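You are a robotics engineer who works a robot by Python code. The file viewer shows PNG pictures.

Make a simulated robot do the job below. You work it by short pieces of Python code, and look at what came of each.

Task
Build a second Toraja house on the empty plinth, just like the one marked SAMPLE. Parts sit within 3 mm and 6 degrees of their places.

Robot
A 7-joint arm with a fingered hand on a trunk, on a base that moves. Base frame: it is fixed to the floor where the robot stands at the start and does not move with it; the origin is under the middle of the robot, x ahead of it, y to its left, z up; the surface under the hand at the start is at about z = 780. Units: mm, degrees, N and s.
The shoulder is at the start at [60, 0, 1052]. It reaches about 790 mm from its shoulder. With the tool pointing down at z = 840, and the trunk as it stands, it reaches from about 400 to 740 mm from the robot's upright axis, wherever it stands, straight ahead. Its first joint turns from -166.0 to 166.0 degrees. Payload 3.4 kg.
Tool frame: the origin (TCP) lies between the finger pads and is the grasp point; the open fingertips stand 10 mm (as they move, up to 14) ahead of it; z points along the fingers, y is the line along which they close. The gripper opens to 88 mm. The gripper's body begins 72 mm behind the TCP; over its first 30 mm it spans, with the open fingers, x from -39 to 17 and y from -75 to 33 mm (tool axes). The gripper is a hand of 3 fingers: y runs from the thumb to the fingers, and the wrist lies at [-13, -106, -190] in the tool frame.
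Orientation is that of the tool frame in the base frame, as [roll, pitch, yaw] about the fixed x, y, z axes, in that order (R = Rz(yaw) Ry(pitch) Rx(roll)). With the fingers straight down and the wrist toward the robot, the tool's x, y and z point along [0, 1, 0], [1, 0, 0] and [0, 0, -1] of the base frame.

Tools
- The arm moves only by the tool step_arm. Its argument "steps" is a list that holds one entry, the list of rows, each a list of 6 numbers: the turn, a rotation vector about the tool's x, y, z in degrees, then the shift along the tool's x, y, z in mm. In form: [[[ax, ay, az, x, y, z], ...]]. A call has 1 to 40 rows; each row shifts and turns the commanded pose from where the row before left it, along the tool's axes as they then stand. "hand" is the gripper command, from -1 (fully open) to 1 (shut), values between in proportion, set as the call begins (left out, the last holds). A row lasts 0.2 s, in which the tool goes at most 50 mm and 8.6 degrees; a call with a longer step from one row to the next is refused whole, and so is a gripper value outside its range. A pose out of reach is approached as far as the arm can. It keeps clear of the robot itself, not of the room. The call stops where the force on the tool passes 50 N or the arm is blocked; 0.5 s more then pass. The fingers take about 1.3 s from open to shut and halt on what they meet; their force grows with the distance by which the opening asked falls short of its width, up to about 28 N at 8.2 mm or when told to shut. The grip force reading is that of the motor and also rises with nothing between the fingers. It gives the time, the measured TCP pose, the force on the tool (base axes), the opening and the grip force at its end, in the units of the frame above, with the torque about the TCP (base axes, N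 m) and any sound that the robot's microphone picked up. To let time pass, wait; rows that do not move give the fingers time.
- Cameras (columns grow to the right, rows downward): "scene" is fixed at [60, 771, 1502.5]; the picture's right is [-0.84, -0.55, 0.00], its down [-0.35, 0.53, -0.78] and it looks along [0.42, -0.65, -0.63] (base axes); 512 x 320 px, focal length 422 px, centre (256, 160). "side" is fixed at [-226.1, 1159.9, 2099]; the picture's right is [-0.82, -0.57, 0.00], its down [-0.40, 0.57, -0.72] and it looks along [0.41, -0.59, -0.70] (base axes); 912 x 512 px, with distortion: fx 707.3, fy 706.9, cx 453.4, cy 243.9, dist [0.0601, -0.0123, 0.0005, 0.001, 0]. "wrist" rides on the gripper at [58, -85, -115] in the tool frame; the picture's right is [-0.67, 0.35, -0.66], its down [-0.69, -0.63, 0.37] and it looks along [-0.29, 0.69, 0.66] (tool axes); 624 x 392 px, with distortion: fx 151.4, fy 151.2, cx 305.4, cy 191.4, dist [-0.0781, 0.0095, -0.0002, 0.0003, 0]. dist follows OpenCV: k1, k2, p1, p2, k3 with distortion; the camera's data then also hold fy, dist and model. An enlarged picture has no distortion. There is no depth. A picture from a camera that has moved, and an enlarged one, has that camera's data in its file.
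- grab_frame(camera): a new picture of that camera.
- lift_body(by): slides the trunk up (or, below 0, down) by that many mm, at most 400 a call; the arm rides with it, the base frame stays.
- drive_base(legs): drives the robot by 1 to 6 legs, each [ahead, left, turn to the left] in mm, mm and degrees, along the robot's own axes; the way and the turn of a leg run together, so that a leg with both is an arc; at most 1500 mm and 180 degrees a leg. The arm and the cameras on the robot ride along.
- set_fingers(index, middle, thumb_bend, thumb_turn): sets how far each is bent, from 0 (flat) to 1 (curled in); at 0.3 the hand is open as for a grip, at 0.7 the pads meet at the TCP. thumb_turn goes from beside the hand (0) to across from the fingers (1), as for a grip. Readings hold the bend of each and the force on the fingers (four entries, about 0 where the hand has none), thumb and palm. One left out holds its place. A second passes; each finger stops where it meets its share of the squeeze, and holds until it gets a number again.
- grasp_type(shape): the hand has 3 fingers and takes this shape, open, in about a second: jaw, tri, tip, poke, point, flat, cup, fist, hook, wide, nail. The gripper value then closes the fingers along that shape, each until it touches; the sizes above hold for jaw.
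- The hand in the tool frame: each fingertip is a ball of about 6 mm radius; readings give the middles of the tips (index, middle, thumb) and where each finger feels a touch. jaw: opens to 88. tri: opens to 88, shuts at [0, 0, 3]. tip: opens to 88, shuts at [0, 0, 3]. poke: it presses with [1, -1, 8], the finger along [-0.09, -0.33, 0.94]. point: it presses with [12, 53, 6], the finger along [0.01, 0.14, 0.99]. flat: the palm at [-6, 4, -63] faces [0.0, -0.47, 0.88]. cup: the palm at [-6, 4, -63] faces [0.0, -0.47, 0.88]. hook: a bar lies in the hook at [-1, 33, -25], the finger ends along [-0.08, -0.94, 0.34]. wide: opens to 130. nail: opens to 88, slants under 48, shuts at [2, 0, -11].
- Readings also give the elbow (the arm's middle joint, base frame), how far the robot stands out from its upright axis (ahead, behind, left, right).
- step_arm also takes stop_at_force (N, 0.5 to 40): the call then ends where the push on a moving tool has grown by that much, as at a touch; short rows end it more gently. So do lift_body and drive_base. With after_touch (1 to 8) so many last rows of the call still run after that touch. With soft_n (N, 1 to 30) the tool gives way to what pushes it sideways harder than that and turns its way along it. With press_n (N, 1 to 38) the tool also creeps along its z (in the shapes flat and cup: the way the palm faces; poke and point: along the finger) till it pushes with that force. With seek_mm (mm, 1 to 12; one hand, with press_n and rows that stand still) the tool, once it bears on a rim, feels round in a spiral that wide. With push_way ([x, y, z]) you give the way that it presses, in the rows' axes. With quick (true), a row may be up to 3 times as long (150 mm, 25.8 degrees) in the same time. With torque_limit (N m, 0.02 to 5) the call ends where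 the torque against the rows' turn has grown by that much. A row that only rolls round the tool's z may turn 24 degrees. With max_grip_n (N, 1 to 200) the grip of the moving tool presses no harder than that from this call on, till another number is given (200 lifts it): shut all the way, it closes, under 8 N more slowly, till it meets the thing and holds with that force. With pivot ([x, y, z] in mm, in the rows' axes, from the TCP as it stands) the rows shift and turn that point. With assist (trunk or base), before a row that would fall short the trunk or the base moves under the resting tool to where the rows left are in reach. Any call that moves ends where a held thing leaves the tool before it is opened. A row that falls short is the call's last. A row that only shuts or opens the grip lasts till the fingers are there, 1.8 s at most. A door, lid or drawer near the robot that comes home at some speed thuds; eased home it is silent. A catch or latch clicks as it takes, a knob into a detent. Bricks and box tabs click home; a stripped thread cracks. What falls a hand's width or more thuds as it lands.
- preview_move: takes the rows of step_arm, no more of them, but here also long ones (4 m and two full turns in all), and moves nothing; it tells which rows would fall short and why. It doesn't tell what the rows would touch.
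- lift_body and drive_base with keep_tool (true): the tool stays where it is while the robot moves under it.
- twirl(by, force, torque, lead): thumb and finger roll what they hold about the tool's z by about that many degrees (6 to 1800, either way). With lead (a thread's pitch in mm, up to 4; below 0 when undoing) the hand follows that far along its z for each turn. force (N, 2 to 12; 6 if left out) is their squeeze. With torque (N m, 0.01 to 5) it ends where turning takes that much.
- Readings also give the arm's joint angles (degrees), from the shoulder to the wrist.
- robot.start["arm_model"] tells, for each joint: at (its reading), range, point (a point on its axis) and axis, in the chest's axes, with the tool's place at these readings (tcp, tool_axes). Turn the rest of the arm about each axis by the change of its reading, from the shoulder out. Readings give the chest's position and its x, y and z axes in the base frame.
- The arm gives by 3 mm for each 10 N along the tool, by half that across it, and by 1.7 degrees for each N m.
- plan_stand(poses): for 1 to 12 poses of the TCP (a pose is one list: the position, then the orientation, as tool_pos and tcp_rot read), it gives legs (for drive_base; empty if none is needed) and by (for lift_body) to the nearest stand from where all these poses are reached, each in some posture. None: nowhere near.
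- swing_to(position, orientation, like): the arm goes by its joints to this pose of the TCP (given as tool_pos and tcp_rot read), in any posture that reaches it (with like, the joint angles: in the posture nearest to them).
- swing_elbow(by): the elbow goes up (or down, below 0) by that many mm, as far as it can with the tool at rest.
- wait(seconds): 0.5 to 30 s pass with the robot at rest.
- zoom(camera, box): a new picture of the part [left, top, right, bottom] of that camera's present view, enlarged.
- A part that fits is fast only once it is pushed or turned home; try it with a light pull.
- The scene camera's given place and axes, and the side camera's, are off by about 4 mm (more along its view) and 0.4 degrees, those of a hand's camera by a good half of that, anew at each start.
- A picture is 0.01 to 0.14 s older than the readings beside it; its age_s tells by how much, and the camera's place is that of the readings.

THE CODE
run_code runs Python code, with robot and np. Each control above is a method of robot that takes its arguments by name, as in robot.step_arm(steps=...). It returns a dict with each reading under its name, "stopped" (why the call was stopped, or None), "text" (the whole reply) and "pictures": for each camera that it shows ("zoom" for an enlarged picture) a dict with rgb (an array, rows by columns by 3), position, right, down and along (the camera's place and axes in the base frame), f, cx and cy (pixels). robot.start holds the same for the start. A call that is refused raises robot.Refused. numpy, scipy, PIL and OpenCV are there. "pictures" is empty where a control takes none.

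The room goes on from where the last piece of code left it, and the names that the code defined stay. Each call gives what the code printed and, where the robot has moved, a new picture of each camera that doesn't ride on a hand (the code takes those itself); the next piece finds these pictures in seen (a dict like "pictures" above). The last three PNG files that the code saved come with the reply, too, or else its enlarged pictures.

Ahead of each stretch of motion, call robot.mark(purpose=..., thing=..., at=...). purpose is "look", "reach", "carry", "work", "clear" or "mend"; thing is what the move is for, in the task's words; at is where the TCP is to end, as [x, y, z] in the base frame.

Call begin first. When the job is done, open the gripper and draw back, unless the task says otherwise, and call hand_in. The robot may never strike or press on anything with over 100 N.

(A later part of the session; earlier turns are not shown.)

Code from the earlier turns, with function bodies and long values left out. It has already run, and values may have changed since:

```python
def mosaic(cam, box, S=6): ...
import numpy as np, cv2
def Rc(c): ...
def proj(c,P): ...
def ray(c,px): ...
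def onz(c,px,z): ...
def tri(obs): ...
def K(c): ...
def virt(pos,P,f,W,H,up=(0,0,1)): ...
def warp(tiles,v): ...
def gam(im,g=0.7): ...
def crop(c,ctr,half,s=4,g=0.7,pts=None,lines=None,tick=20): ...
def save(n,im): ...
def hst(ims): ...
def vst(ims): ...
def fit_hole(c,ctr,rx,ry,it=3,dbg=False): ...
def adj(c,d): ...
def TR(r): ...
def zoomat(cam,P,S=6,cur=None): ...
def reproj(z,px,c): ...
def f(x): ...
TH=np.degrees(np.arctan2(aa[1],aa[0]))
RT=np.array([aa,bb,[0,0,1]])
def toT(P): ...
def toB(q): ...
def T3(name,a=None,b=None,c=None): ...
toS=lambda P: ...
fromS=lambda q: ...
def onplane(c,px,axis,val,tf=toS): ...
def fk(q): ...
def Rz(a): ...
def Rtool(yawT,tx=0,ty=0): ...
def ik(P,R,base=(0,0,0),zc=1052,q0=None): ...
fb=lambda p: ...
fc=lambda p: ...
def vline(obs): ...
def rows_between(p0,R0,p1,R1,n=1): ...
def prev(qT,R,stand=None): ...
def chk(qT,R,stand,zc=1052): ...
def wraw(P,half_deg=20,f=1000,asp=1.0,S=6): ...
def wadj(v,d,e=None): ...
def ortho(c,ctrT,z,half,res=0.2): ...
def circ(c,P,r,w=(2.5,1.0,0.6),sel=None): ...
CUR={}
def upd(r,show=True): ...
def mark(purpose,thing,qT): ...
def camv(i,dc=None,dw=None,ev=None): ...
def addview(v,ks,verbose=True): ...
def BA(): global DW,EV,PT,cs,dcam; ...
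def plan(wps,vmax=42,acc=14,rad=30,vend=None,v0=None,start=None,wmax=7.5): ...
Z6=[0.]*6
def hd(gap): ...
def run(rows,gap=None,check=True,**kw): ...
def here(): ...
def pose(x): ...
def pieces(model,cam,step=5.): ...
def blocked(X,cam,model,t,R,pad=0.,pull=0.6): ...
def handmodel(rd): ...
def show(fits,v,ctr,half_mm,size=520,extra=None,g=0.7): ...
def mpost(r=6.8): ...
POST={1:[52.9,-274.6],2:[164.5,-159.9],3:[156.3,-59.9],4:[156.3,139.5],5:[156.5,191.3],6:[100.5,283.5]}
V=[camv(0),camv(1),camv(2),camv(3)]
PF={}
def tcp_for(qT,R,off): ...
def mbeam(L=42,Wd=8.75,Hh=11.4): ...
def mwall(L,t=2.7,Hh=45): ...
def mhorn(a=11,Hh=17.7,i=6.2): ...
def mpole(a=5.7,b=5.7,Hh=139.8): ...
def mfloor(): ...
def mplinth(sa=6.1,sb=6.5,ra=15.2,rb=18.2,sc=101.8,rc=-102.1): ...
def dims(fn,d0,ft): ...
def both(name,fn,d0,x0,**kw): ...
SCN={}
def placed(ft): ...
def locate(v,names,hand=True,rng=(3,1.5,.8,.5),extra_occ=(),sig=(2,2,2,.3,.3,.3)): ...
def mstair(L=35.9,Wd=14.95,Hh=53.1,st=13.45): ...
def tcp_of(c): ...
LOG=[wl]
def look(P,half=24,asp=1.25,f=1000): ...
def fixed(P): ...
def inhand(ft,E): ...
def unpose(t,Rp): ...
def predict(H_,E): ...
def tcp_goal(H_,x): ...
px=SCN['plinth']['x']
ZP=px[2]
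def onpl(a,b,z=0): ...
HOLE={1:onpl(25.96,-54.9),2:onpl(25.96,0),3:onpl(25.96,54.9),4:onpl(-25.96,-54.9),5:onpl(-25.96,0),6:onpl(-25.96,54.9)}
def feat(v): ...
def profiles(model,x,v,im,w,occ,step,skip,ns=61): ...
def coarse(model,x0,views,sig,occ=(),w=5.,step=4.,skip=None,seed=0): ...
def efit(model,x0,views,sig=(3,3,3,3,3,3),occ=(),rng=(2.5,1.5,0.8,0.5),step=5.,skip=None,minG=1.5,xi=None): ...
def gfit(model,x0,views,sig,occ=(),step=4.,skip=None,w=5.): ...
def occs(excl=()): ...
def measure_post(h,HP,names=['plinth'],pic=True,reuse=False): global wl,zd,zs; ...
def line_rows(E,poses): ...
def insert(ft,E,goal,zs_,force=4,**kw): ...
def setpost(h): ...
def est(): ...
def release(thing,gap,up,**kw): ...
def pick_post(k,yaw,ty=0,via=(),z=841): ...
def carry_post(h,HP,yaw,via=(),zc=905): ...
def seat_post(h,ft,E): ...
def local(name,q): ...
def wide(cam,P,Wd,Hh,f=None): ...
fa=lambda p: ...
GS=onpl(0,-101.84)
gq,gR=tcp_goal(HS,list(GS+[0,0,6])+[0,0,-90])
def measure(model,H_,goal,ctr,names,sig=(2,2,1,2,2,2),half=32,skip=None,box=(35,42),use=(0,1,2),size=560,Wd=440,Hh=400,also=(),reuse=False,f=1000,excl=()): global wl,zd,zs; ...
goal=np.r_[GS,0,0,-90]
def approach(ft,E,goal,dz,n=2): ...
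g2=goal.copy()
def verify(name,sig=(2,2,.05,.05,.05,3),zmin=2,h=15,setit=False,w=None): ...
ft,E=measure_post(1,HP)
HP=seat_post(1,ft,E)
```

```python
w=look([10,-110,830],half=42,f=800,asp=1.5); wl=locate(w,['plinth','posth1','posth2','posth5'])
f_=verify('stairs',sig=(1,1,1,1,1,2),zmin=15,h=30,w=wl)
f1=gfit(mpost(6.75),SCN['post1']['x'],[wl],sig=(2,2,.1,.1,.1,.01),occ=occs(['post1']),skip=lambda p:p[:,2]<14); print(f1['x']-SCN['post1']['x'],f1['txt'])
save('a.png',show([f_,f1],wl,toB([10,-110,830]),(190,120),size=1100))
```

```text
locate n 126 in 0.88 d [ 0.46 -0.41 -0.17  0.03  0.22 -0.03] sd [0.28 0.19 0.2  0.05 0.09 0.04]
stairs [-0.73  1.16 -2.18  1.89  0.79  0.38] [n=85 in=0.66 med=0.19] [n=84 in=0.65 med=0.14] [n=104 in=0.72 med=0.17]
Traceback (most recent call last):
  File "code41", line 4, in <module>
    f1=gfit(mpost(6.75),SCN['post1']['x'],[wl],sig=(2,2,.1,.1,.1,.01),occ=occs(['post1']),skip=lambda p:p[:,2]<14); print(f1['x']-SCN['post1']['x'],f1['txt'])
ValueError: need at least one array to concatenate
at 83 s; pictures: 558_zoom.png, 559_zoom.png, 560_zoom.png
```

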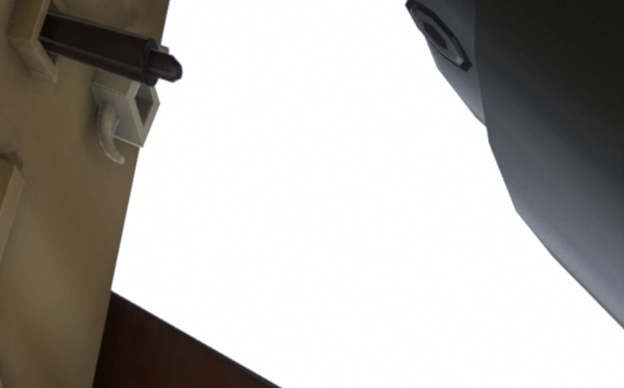

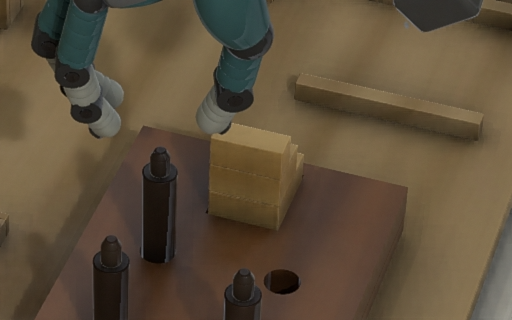

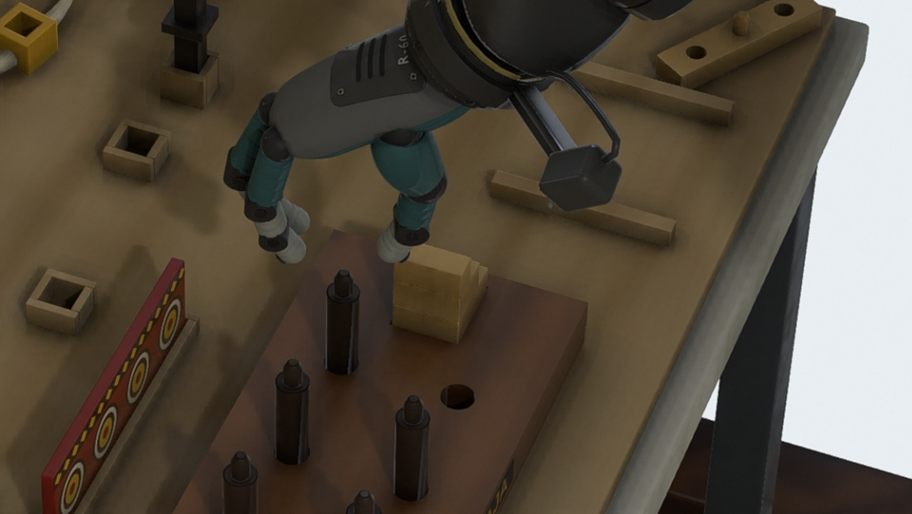

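```python
f1=gfit(mpost(6.75),SCN['post1']['x'],[wl],sig=(2,2,.1,.1,.1,.01),skip=lambda p:p[:,2]<14); print(f1['x']-SCN['post1']['x'],f1['txt'])
SPL=gfit([('box',(0,0,-12.5),(57.7,127.5,12.5))],[378,145,820,0,0,0.36],V,sig=(2,2,.1,.05,.05,1),skip=lambda p:(p[:,0]>0)|(p[:,2]<-20)); print(SPL['x'],SPL['txt'])
def ons(a,b,z):
    t,Rp=pose(SPL['x']); return toT(t+Rp@np.array([a,b,z]))
def rels(x):
    t,Rp=pose(SPL['x']); return np.r_[Rp.T@(toB(x[:3])-t),x[3:5],x[5]-SPL['x'][5]]
VS=V+[LOG[0]]
fs=gfit(mstair(),list(ons(0,-101.84,-13))+[0,0,-89.6],VS[2:],sig=(.5,.5,3,.2,.2,1),skip=lambda p:p[:,2]<16); print('sample stairs',rels(fs['x']),fs['txt'])
fp=gfit(mpole(5.55,5.55),list(ons(0,101.86,-13))+[0,0,.4],[V[0],V[1],V[3]],sig=(.5,.5,3,.2,.2,1),skip=lambda p:(p[:,2]<16)|((p[:,2]>38)&(p[:,2]<105))); print('sample pole',rels(fp['x']),fp['txt'])
fm=gfit(mstair(),SCN['stairs']['x'],[wl]+list(fixed(GS+[0,0,20])),sig=(.4,.4,3,1,1,1),skip=lambda p:p[:,2]<16,occ=occs(['stairs'])); print('mine',fm['x']-np.r_[GS,0,0,-90],fm['txt'])
save('a.png',hst([show([fs],V[2],toB(ons(0,-101,20)),(35,35),size=420),show([fm],wl,toB(GS+[0,0,18]),(38,38),size=520),show([fm],fm['M'][1][0],toB(GS+[0,0,18]),(35,35),size=520)]))
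```

```text
[-0.53  2.16 -0.04  0.01 -0.02 -0.  ] [n=33 in=0.82 med=0.14]
[379.22 145.38 820.24  -0.07  -0.03  -0.13] [n=96 in=0.84 med=0.06] [n=84 in=0.76 med=0.09] [n=86 in=0.66 med=0.09] [n=96 in=0.58 med=0.26]
sample stairs [   0.46 -101.93  -13.7    -0.09    0.42  -89.72] [n=90 in=0.59 med=0.25] [n=108 in=0.60 med=0.27] [n=81 in=0.57 med=0.24]
sample pole [  0.18 101.71 -14.5   -0.06  -0.04   3.52] [n=44 in=0.77 med=0.19] [n=43 in=0.65 med=0.21] [n=21 in=0.57 med=0.14]
mine [ -0.84   0.94 -15.3    1.74   1.08   0.52] [n=103 in=0.75 med=0.14] [n=81 in=0.68 med=0.19] [n=80 in=0.61 med=0.22]
at 83 s; pictures: a.png
```

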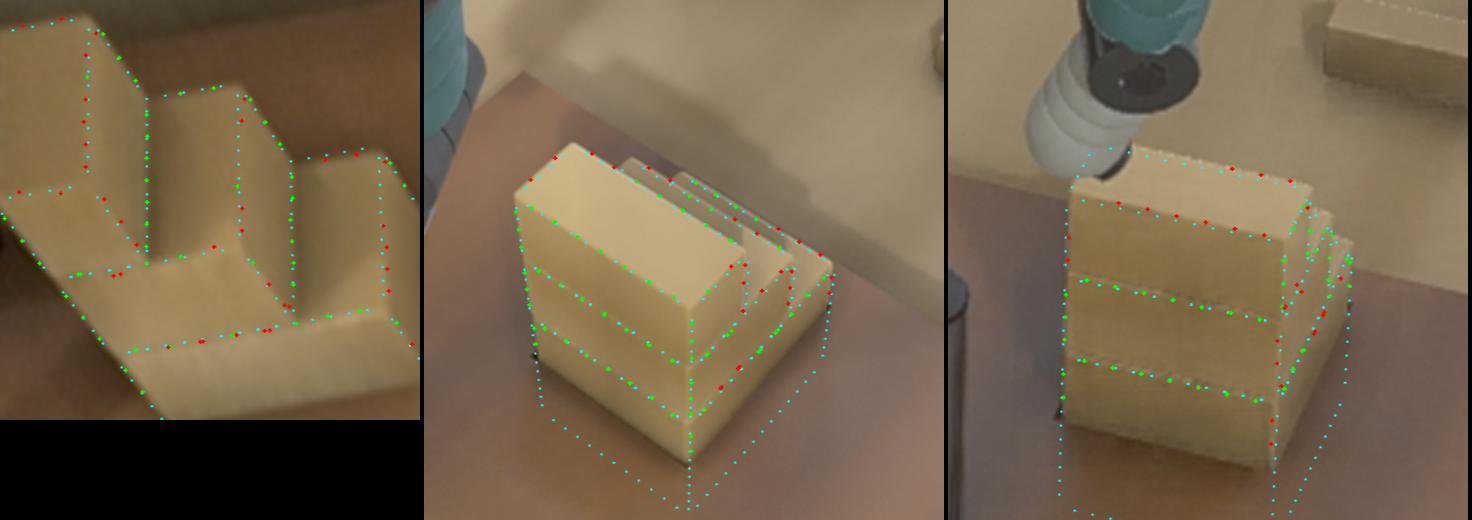

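```python
SCN['stairs']['x'][2]=ZP-13.7
HP=pick_post(1,-8,via=[([45,-170,905],None)],z=842)
carry_post(4,HP,30,via=[([-22,-150,922],None)],zc=920)
ft,E=measure_post(4,HP)
```

```text
t=85.2 T=[  52.92 -274.99  841.  ] yaw=-8.0 rot=[179.9, -0.1, 94.6] F=[-0.5, 0.5, -0.5] gap=29.3 ff=[0.1, 0.1, 0.1, 0.1, 0.0, 0.0] q=[55.8, 34.5, 7.3, 93.2, 42.0, 31.1, -75.4] stop=None
t=86.8 T=[  53.01 -274.6   841.  ] yaw=-7.9 rot=[179.9, -0.1, 94.7] F=[-0.2, 0.2, 0.1] gap=7.7 ff=[0.0, 2.9, 0.0, 0.0, 5.2, 0.0] q=[55.8, 34.4, 7.4, 93.3, 42.1, 31.0, -75.5] stop=None
[[5.1, 2.2, 2.5], [-9.6, 10.8, 2.8], [1.5, -6.4, 1.4]]
t=88.0 T=[  52.77 -272.91  882.6 ] yaw=-5.4 rot=[179.8, 0.0, 97.2] F=[-0.8, -0.2, -1.4] gap=0.1 ff=[0.0, 0.1, 0.0, 0.0, 0.1, 0.0] q=[55.1, 30.6, 6.0, 91.1, 39.0, 37.5, -72.7] stop=stopped in row 4: the held thing left the tool; the commanded pose is now the measured one
locate n 6 in 1.00 d [-0.11  0.48  0.24  0.05 -0.04  0.1 ] sd [1.97 1.27 1.84 0.27 0.3  0.28]
Traceback (most recent call last):
  File "code43", line 5, in <module>
    ft,E=measure_post(4,HP)
         ~~~~~~~~~~~~^^^^^^
  File "code23", line 64, in measure_post
    E=tcp_of(wl); x0=predict(HP,E); ft=gfit(MP,x0,[wl,zs,zd],sig=(2,2,.5,3,3,.01),occ=occs(),step=3.5)
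                                       ~~~~^^^^^^^^^^^^^^^^^^^^^^^^^^^^^^^^^^^^^^^^^^^^^^^^^^^^^^^^^^^
ValueError: need at least one array to concatenate
at 88 s; pictures: scene, side, 587_zoom.png, 588_zoom.png, 589_zoom.png
```

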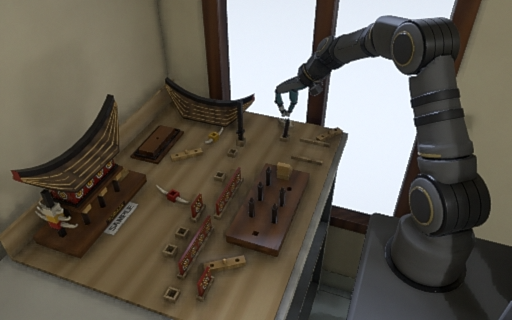

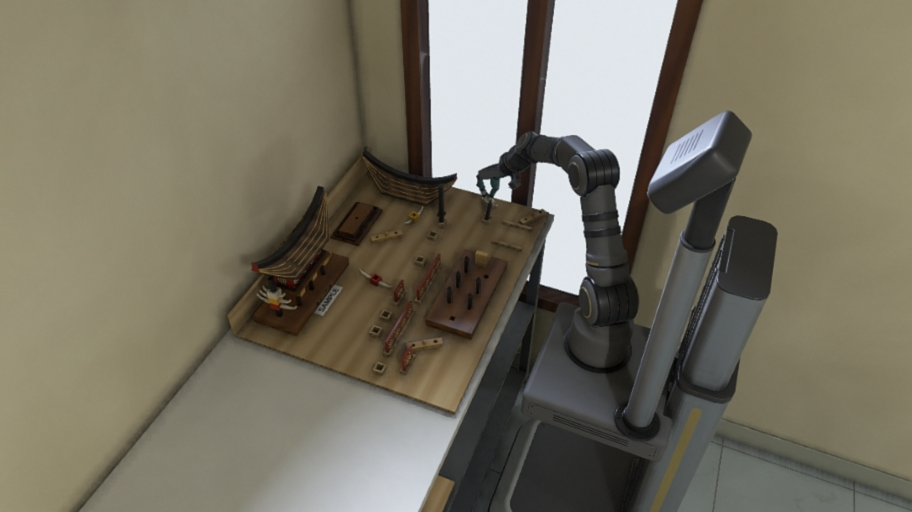

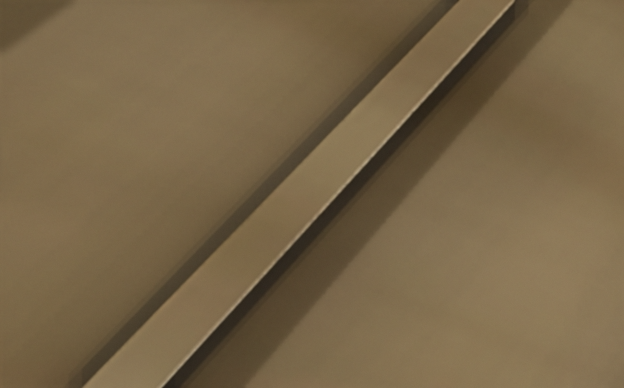

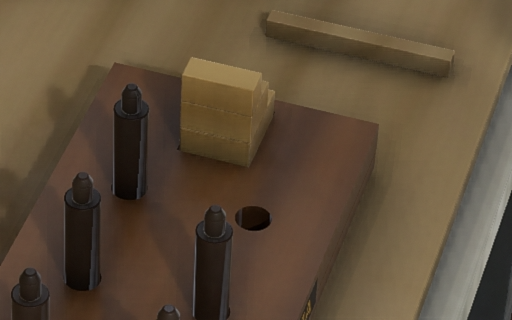

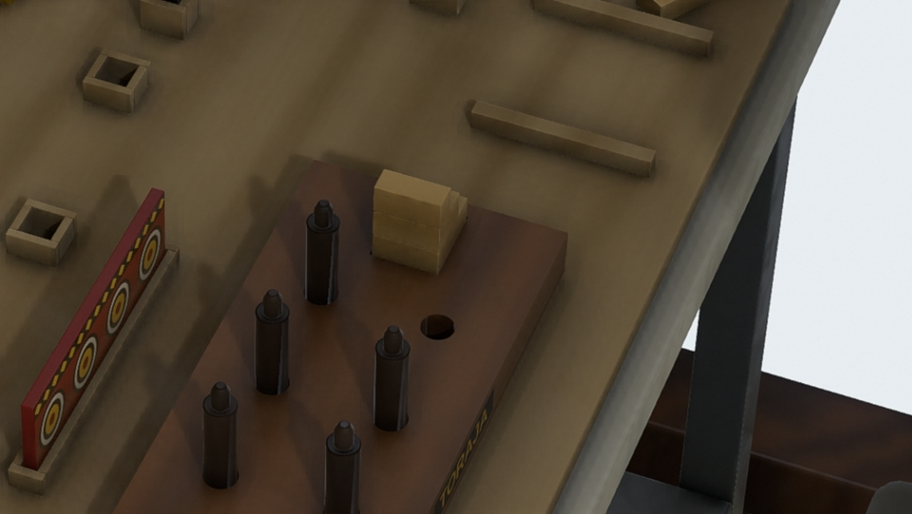

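```python
SCN['post1']=PF[1]
w=look(POST[1]+[835],half=36,f=900); wl=locate(w,['white','beamB']); zs,zd=fixed(POST[1]+[850])
ft=gfit(mpost(6.75),PF[1]['x'],[wl,zs,zd],sig=(2,2,.3,3,3,.01),occ=occs(['post1']),skip=lambda p:p[:,2]<14); print(ft['x'],ft['txt'])
f1=gfit(mpost(6.75),ft['x'],[w],sig=(3,3,.1,.1,.1,.01),occ=occs(['post1']),skip=lambda p:p[:,2]<14); print('by reading',f1['x'],f1['txt'])
p,Rr=TR(CUR); tp=p+np.array(CUR['fingertips'])@Rr.T; print(CUR['fingertips'])
save('a.png',hst([show([ft],wl,toB(POST[1]+[845]),(45,50),size=560),crop(zs,(256,160),(100,140),2,pts=tp,tick=0)]))
```

```text
locate n 78 in 0.90 d [ 0.02  0.98  0.29 -0.05  0.12  0.09] sd [0.51 0.52 0.51 0.17 0.12 0.07]
[  53.64 -274.51  795.64    9.35   -5.32    0.  ] [n=27 in=0.89 med=0.08] [n=29 in=0.79 med=0.12] [n=32 in=0.78 med=0.14]
by reading [  53.69 -275.49  795.63    9.34   -5.31    0.  ] [n=28 in=0.89 med=0.08]
[[5.8, 3.0, 3.8], [-9.2, 4.8, 2.6], [0.0, -5.8, 3.3]]
at 88 s; pictures: a.png
```

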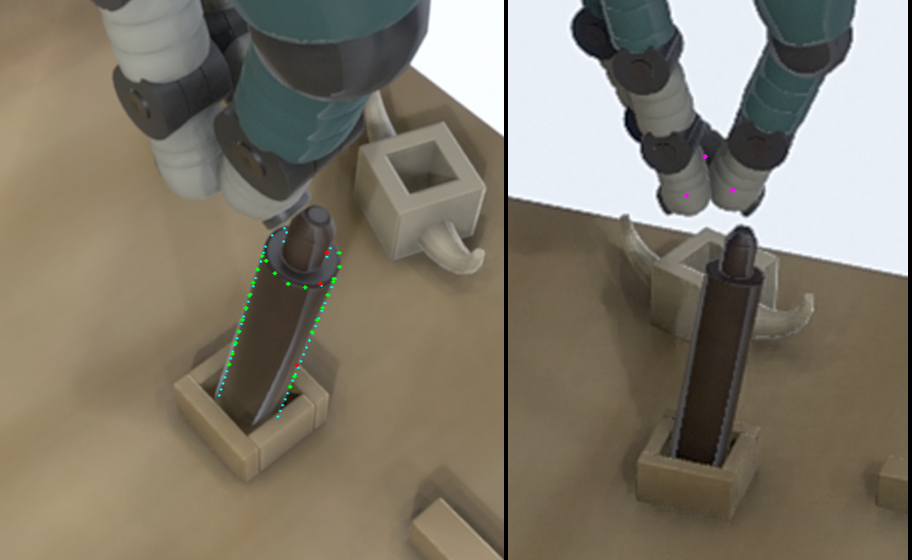

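```python
SCN['post1']=ft; t,Rp=pose(ft['x']); R=Rp@Rz(-TH)@Rtool(-12); ax=RT@Rp[:,2]
g=tcp_for(toT(t+Rp@[0,0,45]),R,(-0.8,0.5,0)); mark('mend','post',g); E=tcp_of(wl)
run(plan([(g+ax*42,R),(g+ax*30,R),(g,R)],start=E,rad=6,vmax=12,acc=6,wmax=5),gap=30)
w=look(POST[1]+[835],half=30,f=900); f1=gfit(mpost(6.75),ft['x'],[w],sig=(3,3,.3,.2,.2,.01),occ=occs(['post1']),skip=lambda p:p[:,2]<14); print(f1['x'],f1['txt'])
t1,R1=pose(f1['x']); p,Rr=TR(CUR); print('post in tool',Rr.T@(t1+R1@[0,0,45]-p),CUR['fingertips'])
save('a.png',show([f1],w,toB(POST[1]+[835]),(45,50),size=500))
```

```text
t=90.2 T=[  48.14 -281.2   837.  ] yaw=-11.9 rot=[176.7, -10.3, 91.3] F=[0.0, 0.4, -0.6] gap=30.1 ff=[0.1, 0.0, 0.0, 0.1, 0.0, 0.0] q=[61.9, 38.6, 9.6, 89.8, 49.2, 37.5, -76.9] stop=None
[  53.59 -277.07  795.71    9.35   -5.3     0.  ] [n=23 in=0.91 med=0.09]
post in tool [-2.29  2.13 -3.27] [[5.2, 19.9, 3.0], [-9.6, 21.3, 2.7], [-0.3, -22.4, 2.9]]
at 90 s; pictures: scene, side, a.png
```

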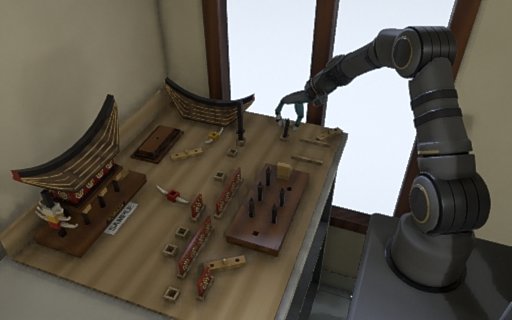

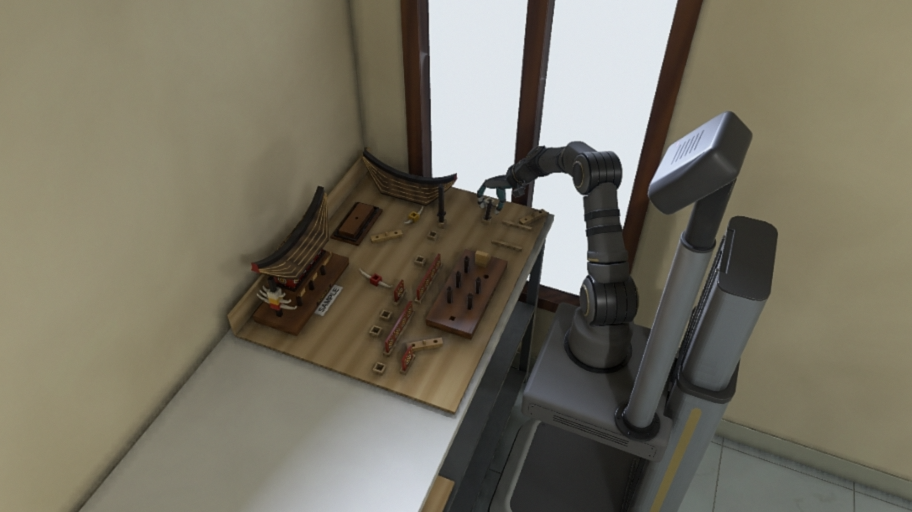

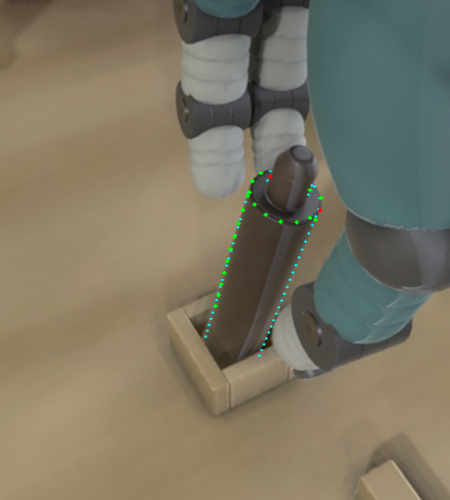

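```python
r=run([[0,0,0,-1.2,0.4,0],Z6,Z6,Z6,Z6,Z6,Z6],gap=0,max_grip_n=10); print(r['fingertips'])
ff=r['finger forces']; assert min(ff[0],ff[1])>1.2
w=look(POST[1]+[835],half=30,f=900); f1=gfit(mpost(6.75),f1['x'],[w],sig=(2,2,.3,2,2,.01),occ=occs(['post1']),skip=lambda p:p[:,2]<14); print(f1['x'],f1['txt'])
E=TR(CUR); t1,R1=pose(f1['x']); print('post in tool',E[1].T@(t1+R1@[0,0,42]-E[0]))
HP=inhand(f1,E); del SCN['post1']; p=toT(E[0]); ax=RT@R1[:,2]
gq,gR=tcp_goal(HP,list(HOLE[4]+[0,0,6])+[0,0,42]); mark('carry','post',gq-[0,0,19])
r=run(plan([(p+ax*22,E[1]),(p+ax*22+[0,8,60],None),([-22,-150,922],None),(np.r_[gq[:2],922],gR),(gq,gR)],start=E,rad=[6,25,40,28]))
assert r['stopped'] is None
ft,E=measure_post(4,HP)
```

```text
t=92.2 T=[  49.18 -283.89  838.8 ] yaw=-11.9 rot=[176.7, -10.3, 91.3] F=[1.2, 0.6, 0.5] gap=4.1 ff=[5.8, 0.4, 0.0, 0.0, 5.7, 0.0] q=[61.8, 39.0, 9.5, 89.2, 49.0, 37.8, -76.8] stop=None
[[4.5, 11.8, 3.6], [-9.6, 4.1, 2.0], [-0.2, -8.2, 2.8]]
Traceback (most recent call last):
  File "code46", line 3, in <module>
    ff=r['finger forces']; assert min(ff[0],ff[1])>1.2
                                  ^^^^^^^^^^^^^^^^^^^^
AssertionError
at 92 s; pictures: scene, side
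```

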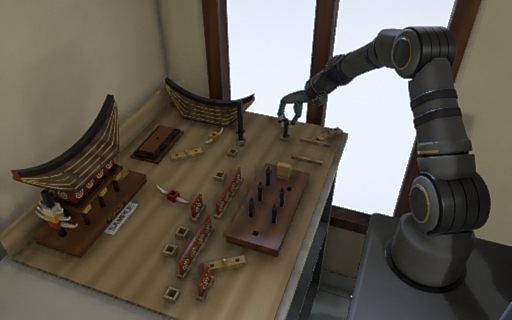

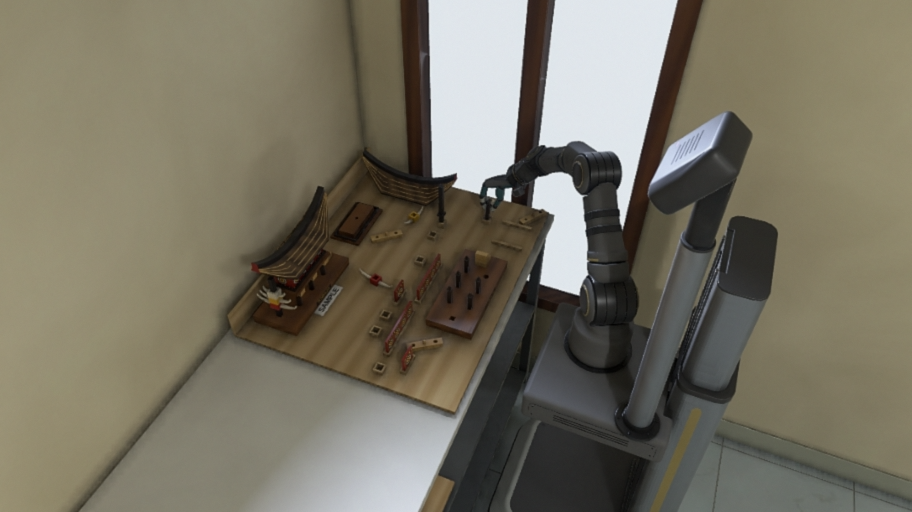

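```python
print(CUR.get('touch'),CUR['finger_force'])
w=look(POST[1]+[835],half=30,f=900); f1=gfit(mpost(6.75),f1['x'],[w],sig=(3,3,.3,3,3,.01),occ=occs(['post1']),skip=lambda p:p[:,2]<14); print(f1['x'],f1['txt'])
E=TR(CUR); t1,R1=pose(f1['x']); print('post in tool',E[1].T@(t1+R1@[0,0,42]-E[0])); zs,zd=fixed(POST[1]+[840])
save('a.png',hst([show([f1],v,toB(POST[1]+[835]),(35,40),size=520) for v in (w,zs)]))
```

```text
[[3.5, 8.9, 3.6], [-4.9, 3.1, 1.9], [0.6, -5.0, 2.6]] 7.4
[  54.01 -277.02  795.7     8.13   -1.99    0.  ] [n=16 in=1.00 med=0.06]
post in tool [1.27 3.03 1.98]
at 92 s; pictures: a.png
```

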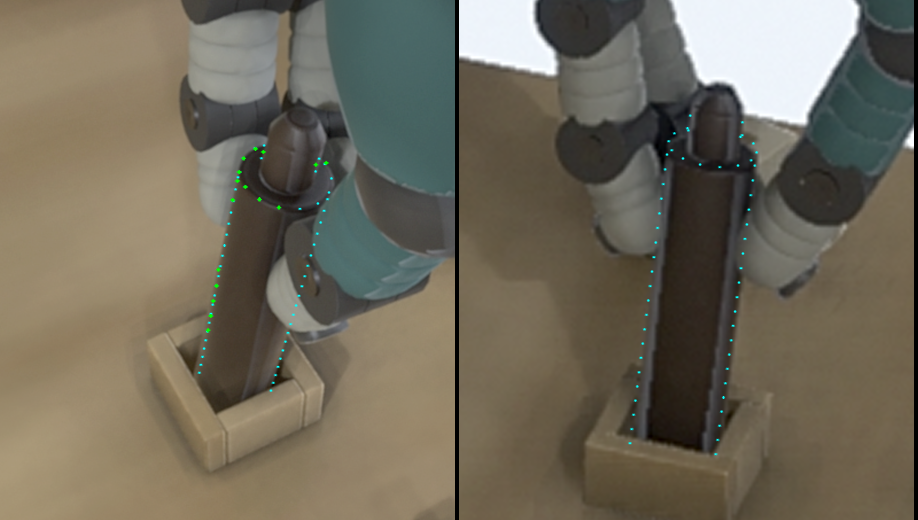

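```python
HP=inhand(f1,E); del SCN['post1']; p=toT(E[0]); ax=RT@R1[:,2]
gq,gR=tcp_goal(HP,list(HOLE[4]+[0,0,7])+[0,0,42]); mark('carry','post',gq-[0,0,20])
r=run(plan([(p+ax*22,E[1]),(p+ax*22+[0,8,58],None),([-22,-150,920],None),(np.r_[gq[:2],920],gR),(gq,gR)],start=E,rad=[6,25,40,28],vmax=36,acc=10))
assert r['stopped'] is None
print(r['fingertips'])
ft,E=measure_post(4,HP)
```

```text
t=95.4 T=[-27.93 -56.59 868.7 ] yaw=30.3 rot=[177.2, -1.7, 133.0] F=[0.8, 0.2, 0.1] gap=5.9 ff=[9.1, 0.2, 0.0, 0.1, 9.1, 0.0] q=[59.8, 5.1, 18.1, 131.6, 55.0, 46.6, -112.3] stop=None
[[5.7, 11.9, 3.4], [-8.4, 2.7, 1.5], [0.2, -8.0, 2.0]]
locate n 44 in 0.91 d [-0.23  0.69 -1.05  0.01  0.05  0.27] sd [0.52 0.56 0.55 0.14 0.15 0.1 ]
tcp [-28.1  -55.32 867.56] pred [-0.06  1.4   3.8  -0.26  0.07 42.15] 
fit-hole [-3.28  1.09  6.32 -0.58  2.1  42.15] [0.05 0.07 0.07 0.09 0.1  0.01] [n=37 in=0.84 med=0.10] [n=35 in=0.80 med=0.14] [n=31 in=0.74 med=0.16]
at 95 s; pictures: scene, side, a.png
```

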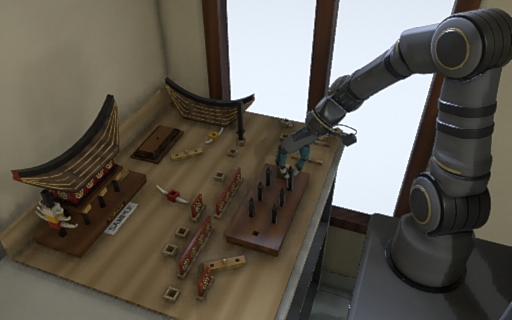

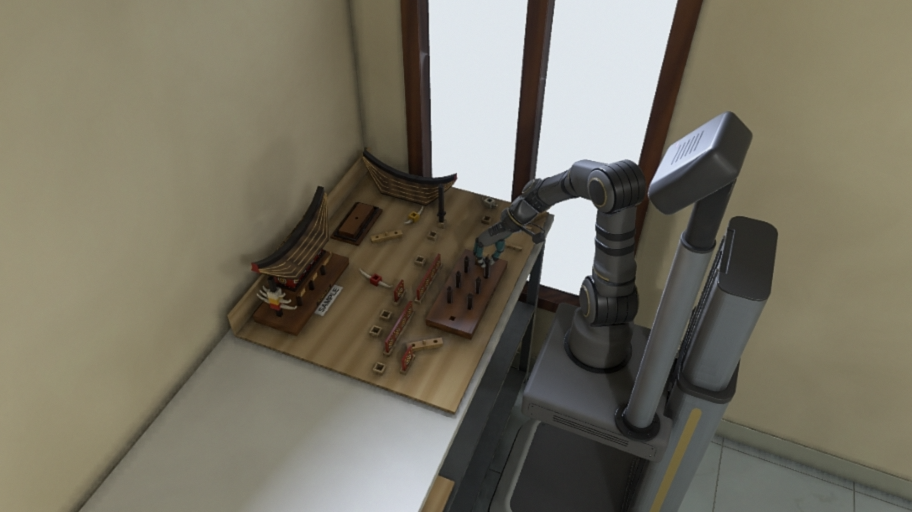

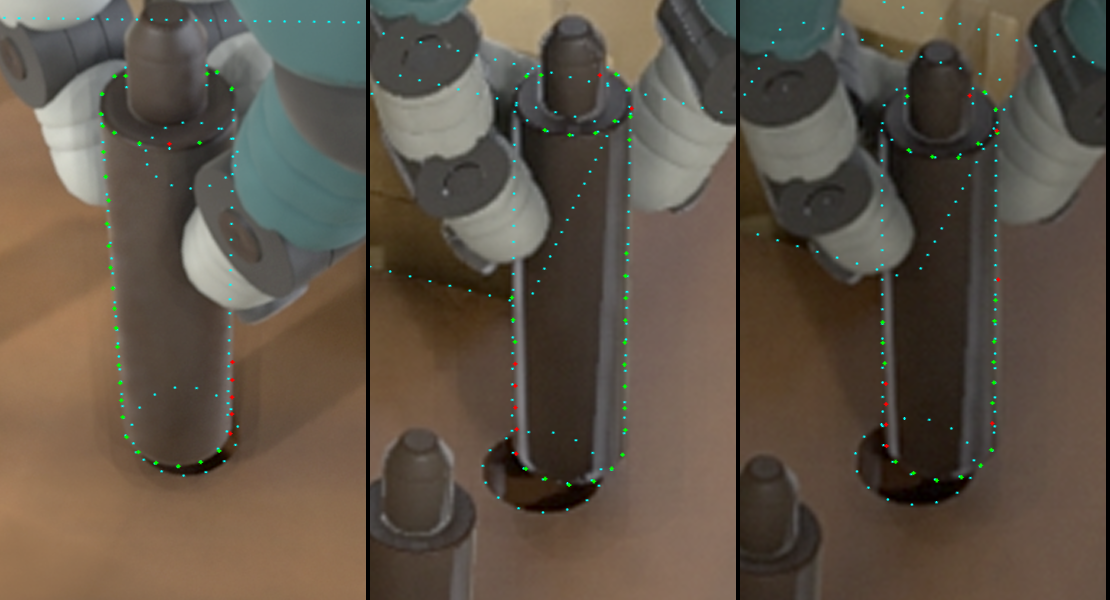

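```python
HP=inhand(ft,E); y0=ft['x'][5]; P=[tcp_goal(HP,list(HOLE[4]+[0,0,z])+[0,0,y0+dy]) for z,dy in [(5,5),(3.5,10),(2,10),(0.5,10),(-3,10),(-7,10),(-11,10),(-14,10),(-16,10)]]
z0=CUR['tool_pos'][2]; r=run(line_rows(E,P),stop_at_force=4); print(ft['x'][2]+r['tool_pos'][2]-z0)
```

```text
t=98.0 T=[-24.61 -57.33 849.8 ] yaw=40.4 rot=[174.9, -1.2, 143.2] F=[0.7, 0.1, 1.0] gap=5.8 ff=[9.3, 0.0, 0.0, 0.1, 9.4, 0.0] q=[60.1, 13.0, 17.5, 127.5, 53.1, 50.2, -122.3] stop=stopped in row 9: the force on the tool changed by as much as was asked; the commanded pose now lies on the row's line, as far along as the tool got
807.3901656907553
at 98 s; pictures: scene, side
```

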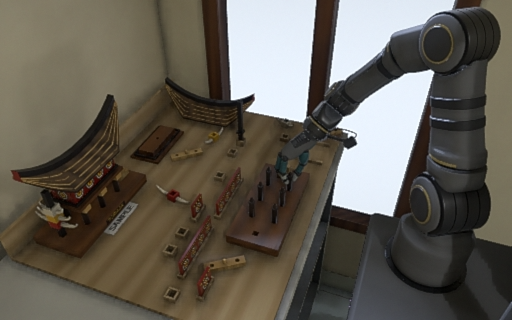

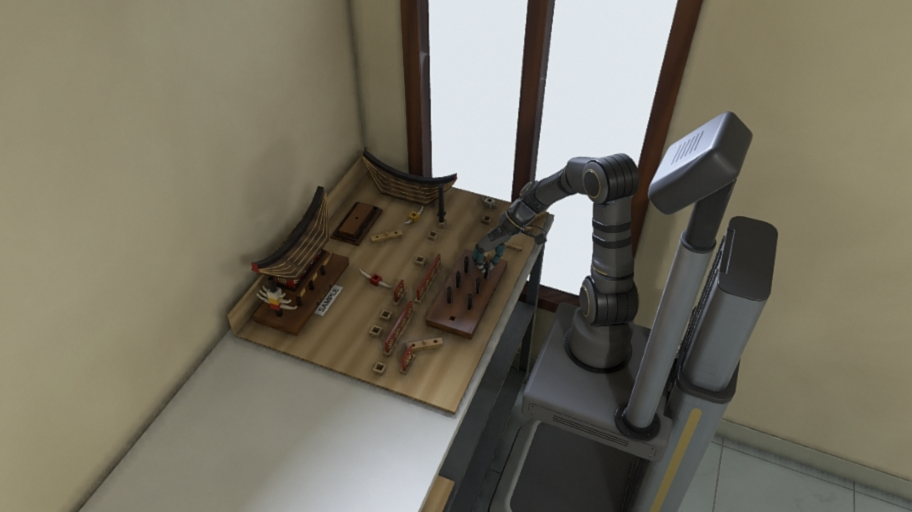

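```python
release('post',26,46); setpost(4)
MB=mbeam(41.9,9.05,11.35)
for n in ('beamA','beamB','beamC'): SCN[n]['model']=list(MB)
def pregrasp(name,thing,R,q,off,gap,up,via=(),zmin=2,sig=(2.5,2.5,.7,.3,.3,2.5),half=34,box=(55,45),hi=35,**kw):
    global wl,zs,zd
    g=tcp_for(local(name,q),R,off); mark('reach',thing,g)
    run(plan(list(via)+[(g+[0,0,up+hi],R),(g+[0,0,up],R)],start=est(),rad=32),gap=gap,**kw)
    return relook(name,R,q,off,zmin,sig,half,box)
def relook(name,R,q,off,zmin=2,sig=(2.5,2.5,.7,.3,.3,2.5),half=34,box=(55,45)):
    global wl
    wl=look(local(name,q),half=half,f=950); x0=SCN[name]['x']
    f_=gfit(SCN[name]['model'],x0,[wl],sig=sig,occ=occs([name]),skip=lambda p:p[:,2]<zmin); print(name,'by reading',f_['x']-x0,f_['sd'],f_['txt'])
    t,Rp=pose(f_['x']); R2=Rz(f_['x'][5]-x0[5])@R; g=tcp_for(toT(t+Rp@np.array(q,float)),R2,off); print('to go',g-toT(TR(CUR)[0]),CUR['fingertips'])
    save('a.png',show([f_],wl,t+Rp@np.array(q,float),box,size=640)); return g,R2,f_
R=Rtool(SCN['beamB']['x'][5]-90)
g,R,f_=pregrasp('beamB','beam',R,[0,0,7.2],(-1.5,0.5,3),30,24,via=[([-40,-150,905],None)])
```

```text
t=100.2 T=[-25.62 -57.72 894.4 ] yaw=40.4 rot=[175.0, -1.2, 143.2] F=[1.2, 0.6, 0.4] gap=27.4 ff=[0.0, 0.0, 0.1, 0.0, 0.1, 0.0] q=[59.8, 5.6, 17.0, 125.9, 50.3, 56.8, -115.0] stop=None
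t=103.2 T=[ -60.39 -331.45  828.1 ] yaw=-33.1 rot=[-179.9, -0.2, 69.5] F=[0.1, 0.5, 0.5] gap=30.7 ff=[0.1, 0.0, 0.0, 0.0, 0.0, 0.0] q=[64.3, 27.6, 1.9, 107.1, 54.3, 20.7, -77.5] stop=None
beamB by reading [-0.22 -0.31  0.65 -0.07  0.06 -0.12] [0.23 0.24 0.44 0.28 0.26 0.24] [n=40 in=0.93 med=0.04]
to go [ -1.06   0.03 -22.96] [[5.1, 20.6, 2.5], [-10.0, 20.9, 2.9], [-0.2, -22.0, 2.1]]
at 103 s; pictures: scene, side, a.png
```

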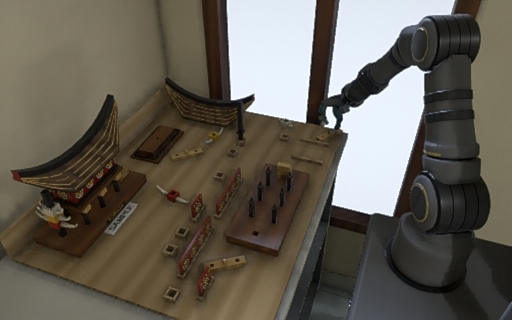

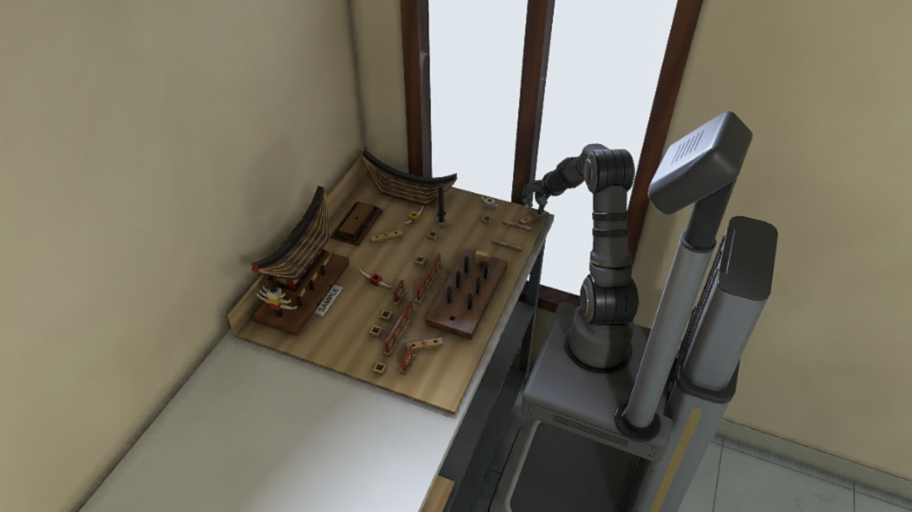

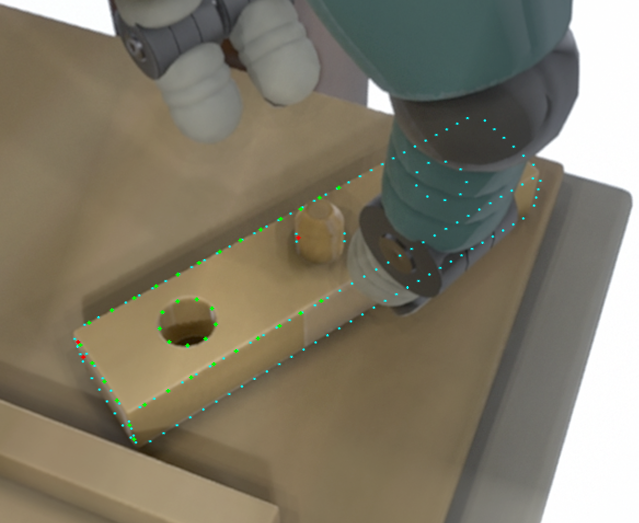

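```python
def grasp(name,g,R,f_,grip,sig=(2,2,.7,2,2,3),zmin=2,box=(55,45),half=34,guard=3,q=(0,0,8)):
    global wl
    E=TR(CUR); run(plan([(g,R)],start=E,vmax=5,acc=3,v0=4,vend=2.5) if guard else plan([(g,R)],start=E,vmax=14,acc=7),**({'stop_at_force':guard} if guard else {}))
    r=run([Z6],gap=0,max_grip_n=grip); print(r['fingertips'],r.get('touch'))
    wl=look(local(name,q),half=half,f=950); f2=gfit(SCN[name]['model'],f_['x'],[wl],sig=sig,occ=occs([name]),skip=lambda p:p[:,2]<zmin); print('held',f2['x']-f_['x'],f2['sd'],f2['txt'])
    save('a.png',show([f2],wl,toB(local(name,q)),box,size=560)); H_=inhand(f2,TR(CUR)); print('in hand',H_[0]); return H_
HB=grasp('beamB',g,R,f_,12)
```

```text
t=104.6 T=[ -62.67 -330.63  805.5 ] yaw=-33.0 rot=[179.7, 0.0, 69.6] F=[-0.2, -1.6, 0.1] gap=30.7 ff=[0.0, 0.1, 0.0, 0.1, 0.0, 0.1] q=[68.7, 30.6, 6.8, 107.9, 59.8, 17.0, -85.3] stop=None
t=106.0 T=[ -62.77 -330.61  805.5 ] yaw=-33.0 rot=[179.7, 0.0, 69.6] F=[-0.3, 0.3, -0.7] gap=15.6 ff=[6.9, 2.8, 0.0, 0.0, 9.7, 0.1] q=[68.7, 30.6, 6.8, 108.0, 59.8, 17.0, -85.4] stop=None
[[5.2, 10.6, 2.8], [-8.4, 12.3, 3.1], [-0.4, -14.0, 2.4]] [[4.8, 6.8, 2.7], [-9.1, 8.2, 3.6], [0.6, -9.7, 2.0]]
held [-3.08  0.45  0.48 -0.09  0.2   0.98] [0.33 0.34 0.5  0.58 0.48 0.37] [n=31 in=0.97 med=0.04]
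in hand [-2.76 -0.84 10.07]
at 106 s; pictures: scene, side, a.png
```

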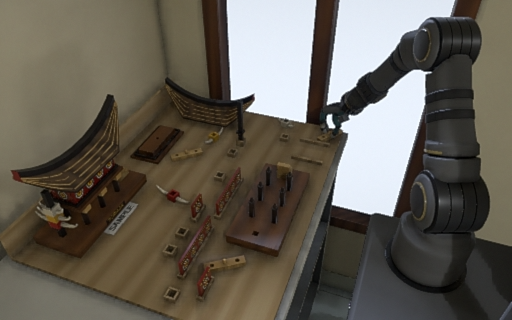

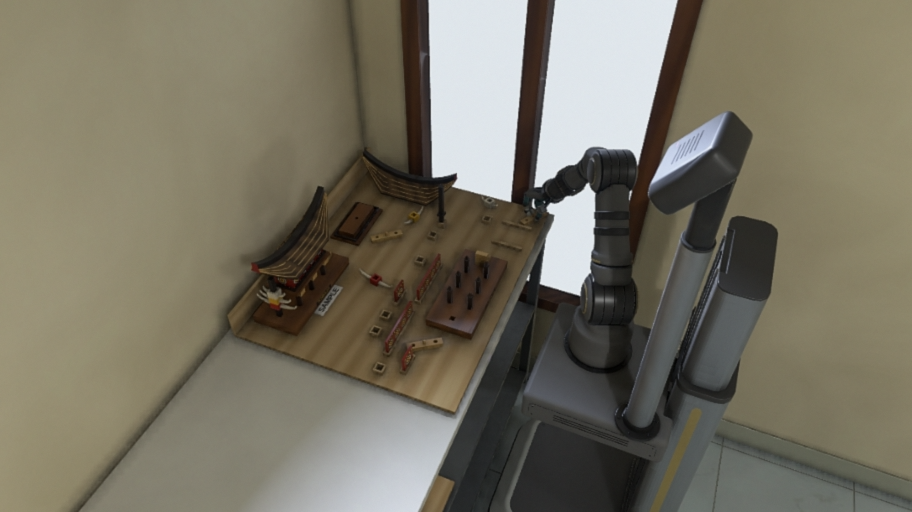

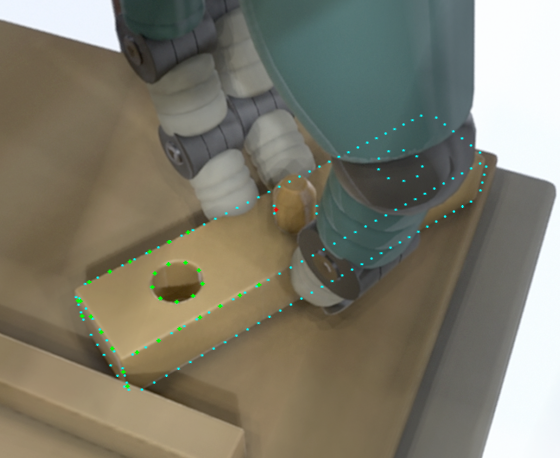

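```python
DEPTH=13.5
for h in range(1,7): setpost(h)
ZS=ZP-DEPTH+55
def carry(thing,H_,goal,dz,zc,via=(),lift=14,**kw):
    E=TR(CUR); p=toT(E[0]); x=np.array(goal,float); x[2]+=dz; gq,gR=tcp_goal(H_,x); mark('carry',thing,gq-[0,0,dz])
    w=[(p+[0,0,lift],E[1]),(np.r_[p[:2],zc],None)]+list(via)+[(np.r_[gq[:2],max(zc,gq[2]+22)],gR),(gq,gR)]
    r=run(plan(w,start=E,rad=[4,35]+[45]*len(via)+[22],**kw)); assert r['stopped'] is None
def beam_goal(b): return np.r_[onpl(0,b)[:2],ZS,0,0,px[5]]
def tenons(hs,views):
    out=[]
    for h in hs:
        f_=gfit(mpost(6.75),SCN[f'posth{h}']['x'],views,sig=(.4,.4,.3,.7,.7,.01),occ=occs([f'posth{h}'])+HELD,skip=lambda p:p[:,2]<16,w=3); t,Rp=pose(f_['x']); q=toT(t+Rp@[0,0,62]); out.append(q); print('tenon',h,q-HOLE[h],f_['txt'])
    return np.array(out)
del SCN['beamB']; goal=beam_goal(-54.9)
carry('beam',HB,goal,16,912)
def meas_beam(goal,hs,reuse=False):
    global HELD
    ft,E=measure(MB,HB,goal,goal[:3]+[0,0,8],['plinth']+[f'posth{h}' for h in range(1,7)],sig=(1.5,1.5,1,2,2,2),half=38,f=900,box=(55,45),size=600,also=[SCN[f'posth{h}'] for h in hs],reuse=reuse)
    HELD=[(MB,)+pose(ft['x'])]; tn=tenons(hs,[wl,zs,zd]); return ft,E,tn
ft,E,tn=meas_beam(goal,(1,4))
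```

```text
t=109.0 T=[  3.9  -56.35 887.7 ] yaw=-90.7 rot=[179.6, -0.1, 11.9] F=[-0.4, 0.0, -0.9] gap=13.2 ff=[7.2, 3.2, 0.0, 0.0, 10.4, 0.0] q=[-25.5, 9.0, -29.6, 122.3, -41.2, 55.3, 112.7] stop=None
locate n 161 in 0.86 d [ 1.06  0.65 -1.41 -0.03  0.01  0.05] sd [0.25 0.22 0.17 0.07 0.09 0.04]
tcp [  5.11 -56.05 886.35] pred [ 2.49 -1.05 14.8  -0.01  0.09  0.2 ] 
fit-goal [ 1.94  0.55 13.83  2.41  1.53 -1.75] [0.04 0.08 0.08 0.2  0.11 0.12] [n=50 in=0.98 med=0.07] [n=83 in=0.89 med=0.12] [n=63 in=0.94 med=0.09]
tenon 1 [-0.09 -0.3  48.81] [n=21 in=0.86 med=0.10] [n=27 in=0.67 med=0.17] [n=25 in=0.60 med=0.15]
tenon 4 [ 0.47  0.39 48.78] [n=8 in=1.00 med=0.10] [n=27 in=0.70 med=0.14] [n=25 in=0.72 med=0.10]
at 109 s; pictures: scene, side, a.png
```

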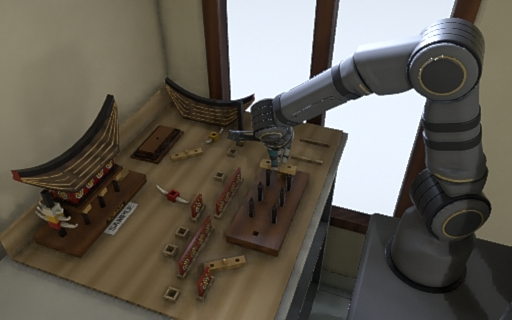

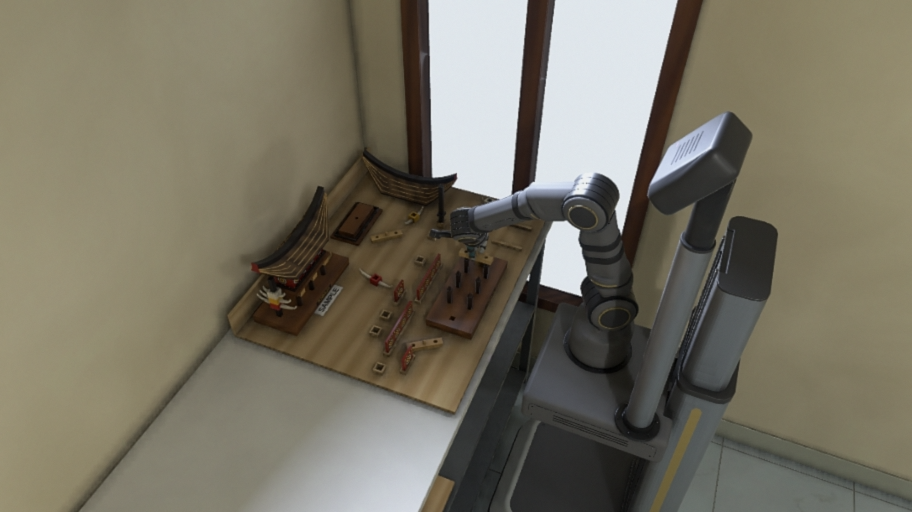

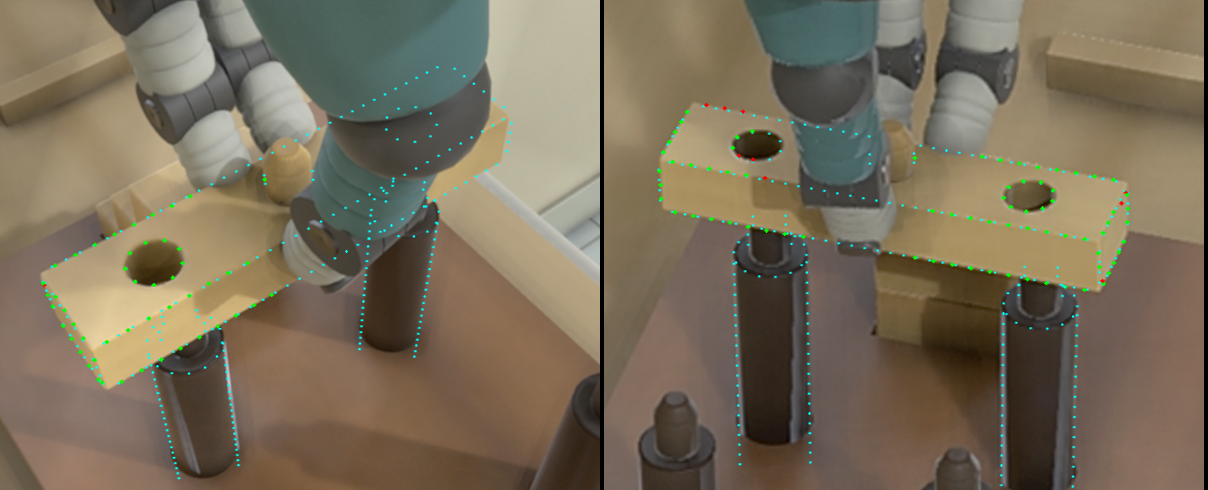

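```python
def seat_beam(ft,E,goal,tn):
    g2=goal.copy(); g2[:2]=0.5*goal[:2]+0.5*tn.mean(0)[:2]; z=ft['x'][2]-ZS
    return insert(ft,E,g2,ZS+np.array([(z+12)/2,11.5,9,6,3,0,-2]),force=4)
HB=seat_beam(ft,E,goal,tn)
```

```text
t=111.4 T=[  2.92 -56.13 874.1 ] yaw=-89.4 rot=[177.4, -1.6, 13.3] F=[1.7, 1.0, 2.3] gap=13.3 ff=[7.7, 3.8, 0.1, 0.0, 11.6, 0.0] q=[-26.7, 9.8, -29.5, 125.5, -46.0, 52.2, 118.4] stop=stopped in row 7: the force on the tool changed by as much as was asked; the commanded pose now lies on the row's line, as far along as the tool got
part z ~ 861.7
at 111 s; pictures: scene, side
```

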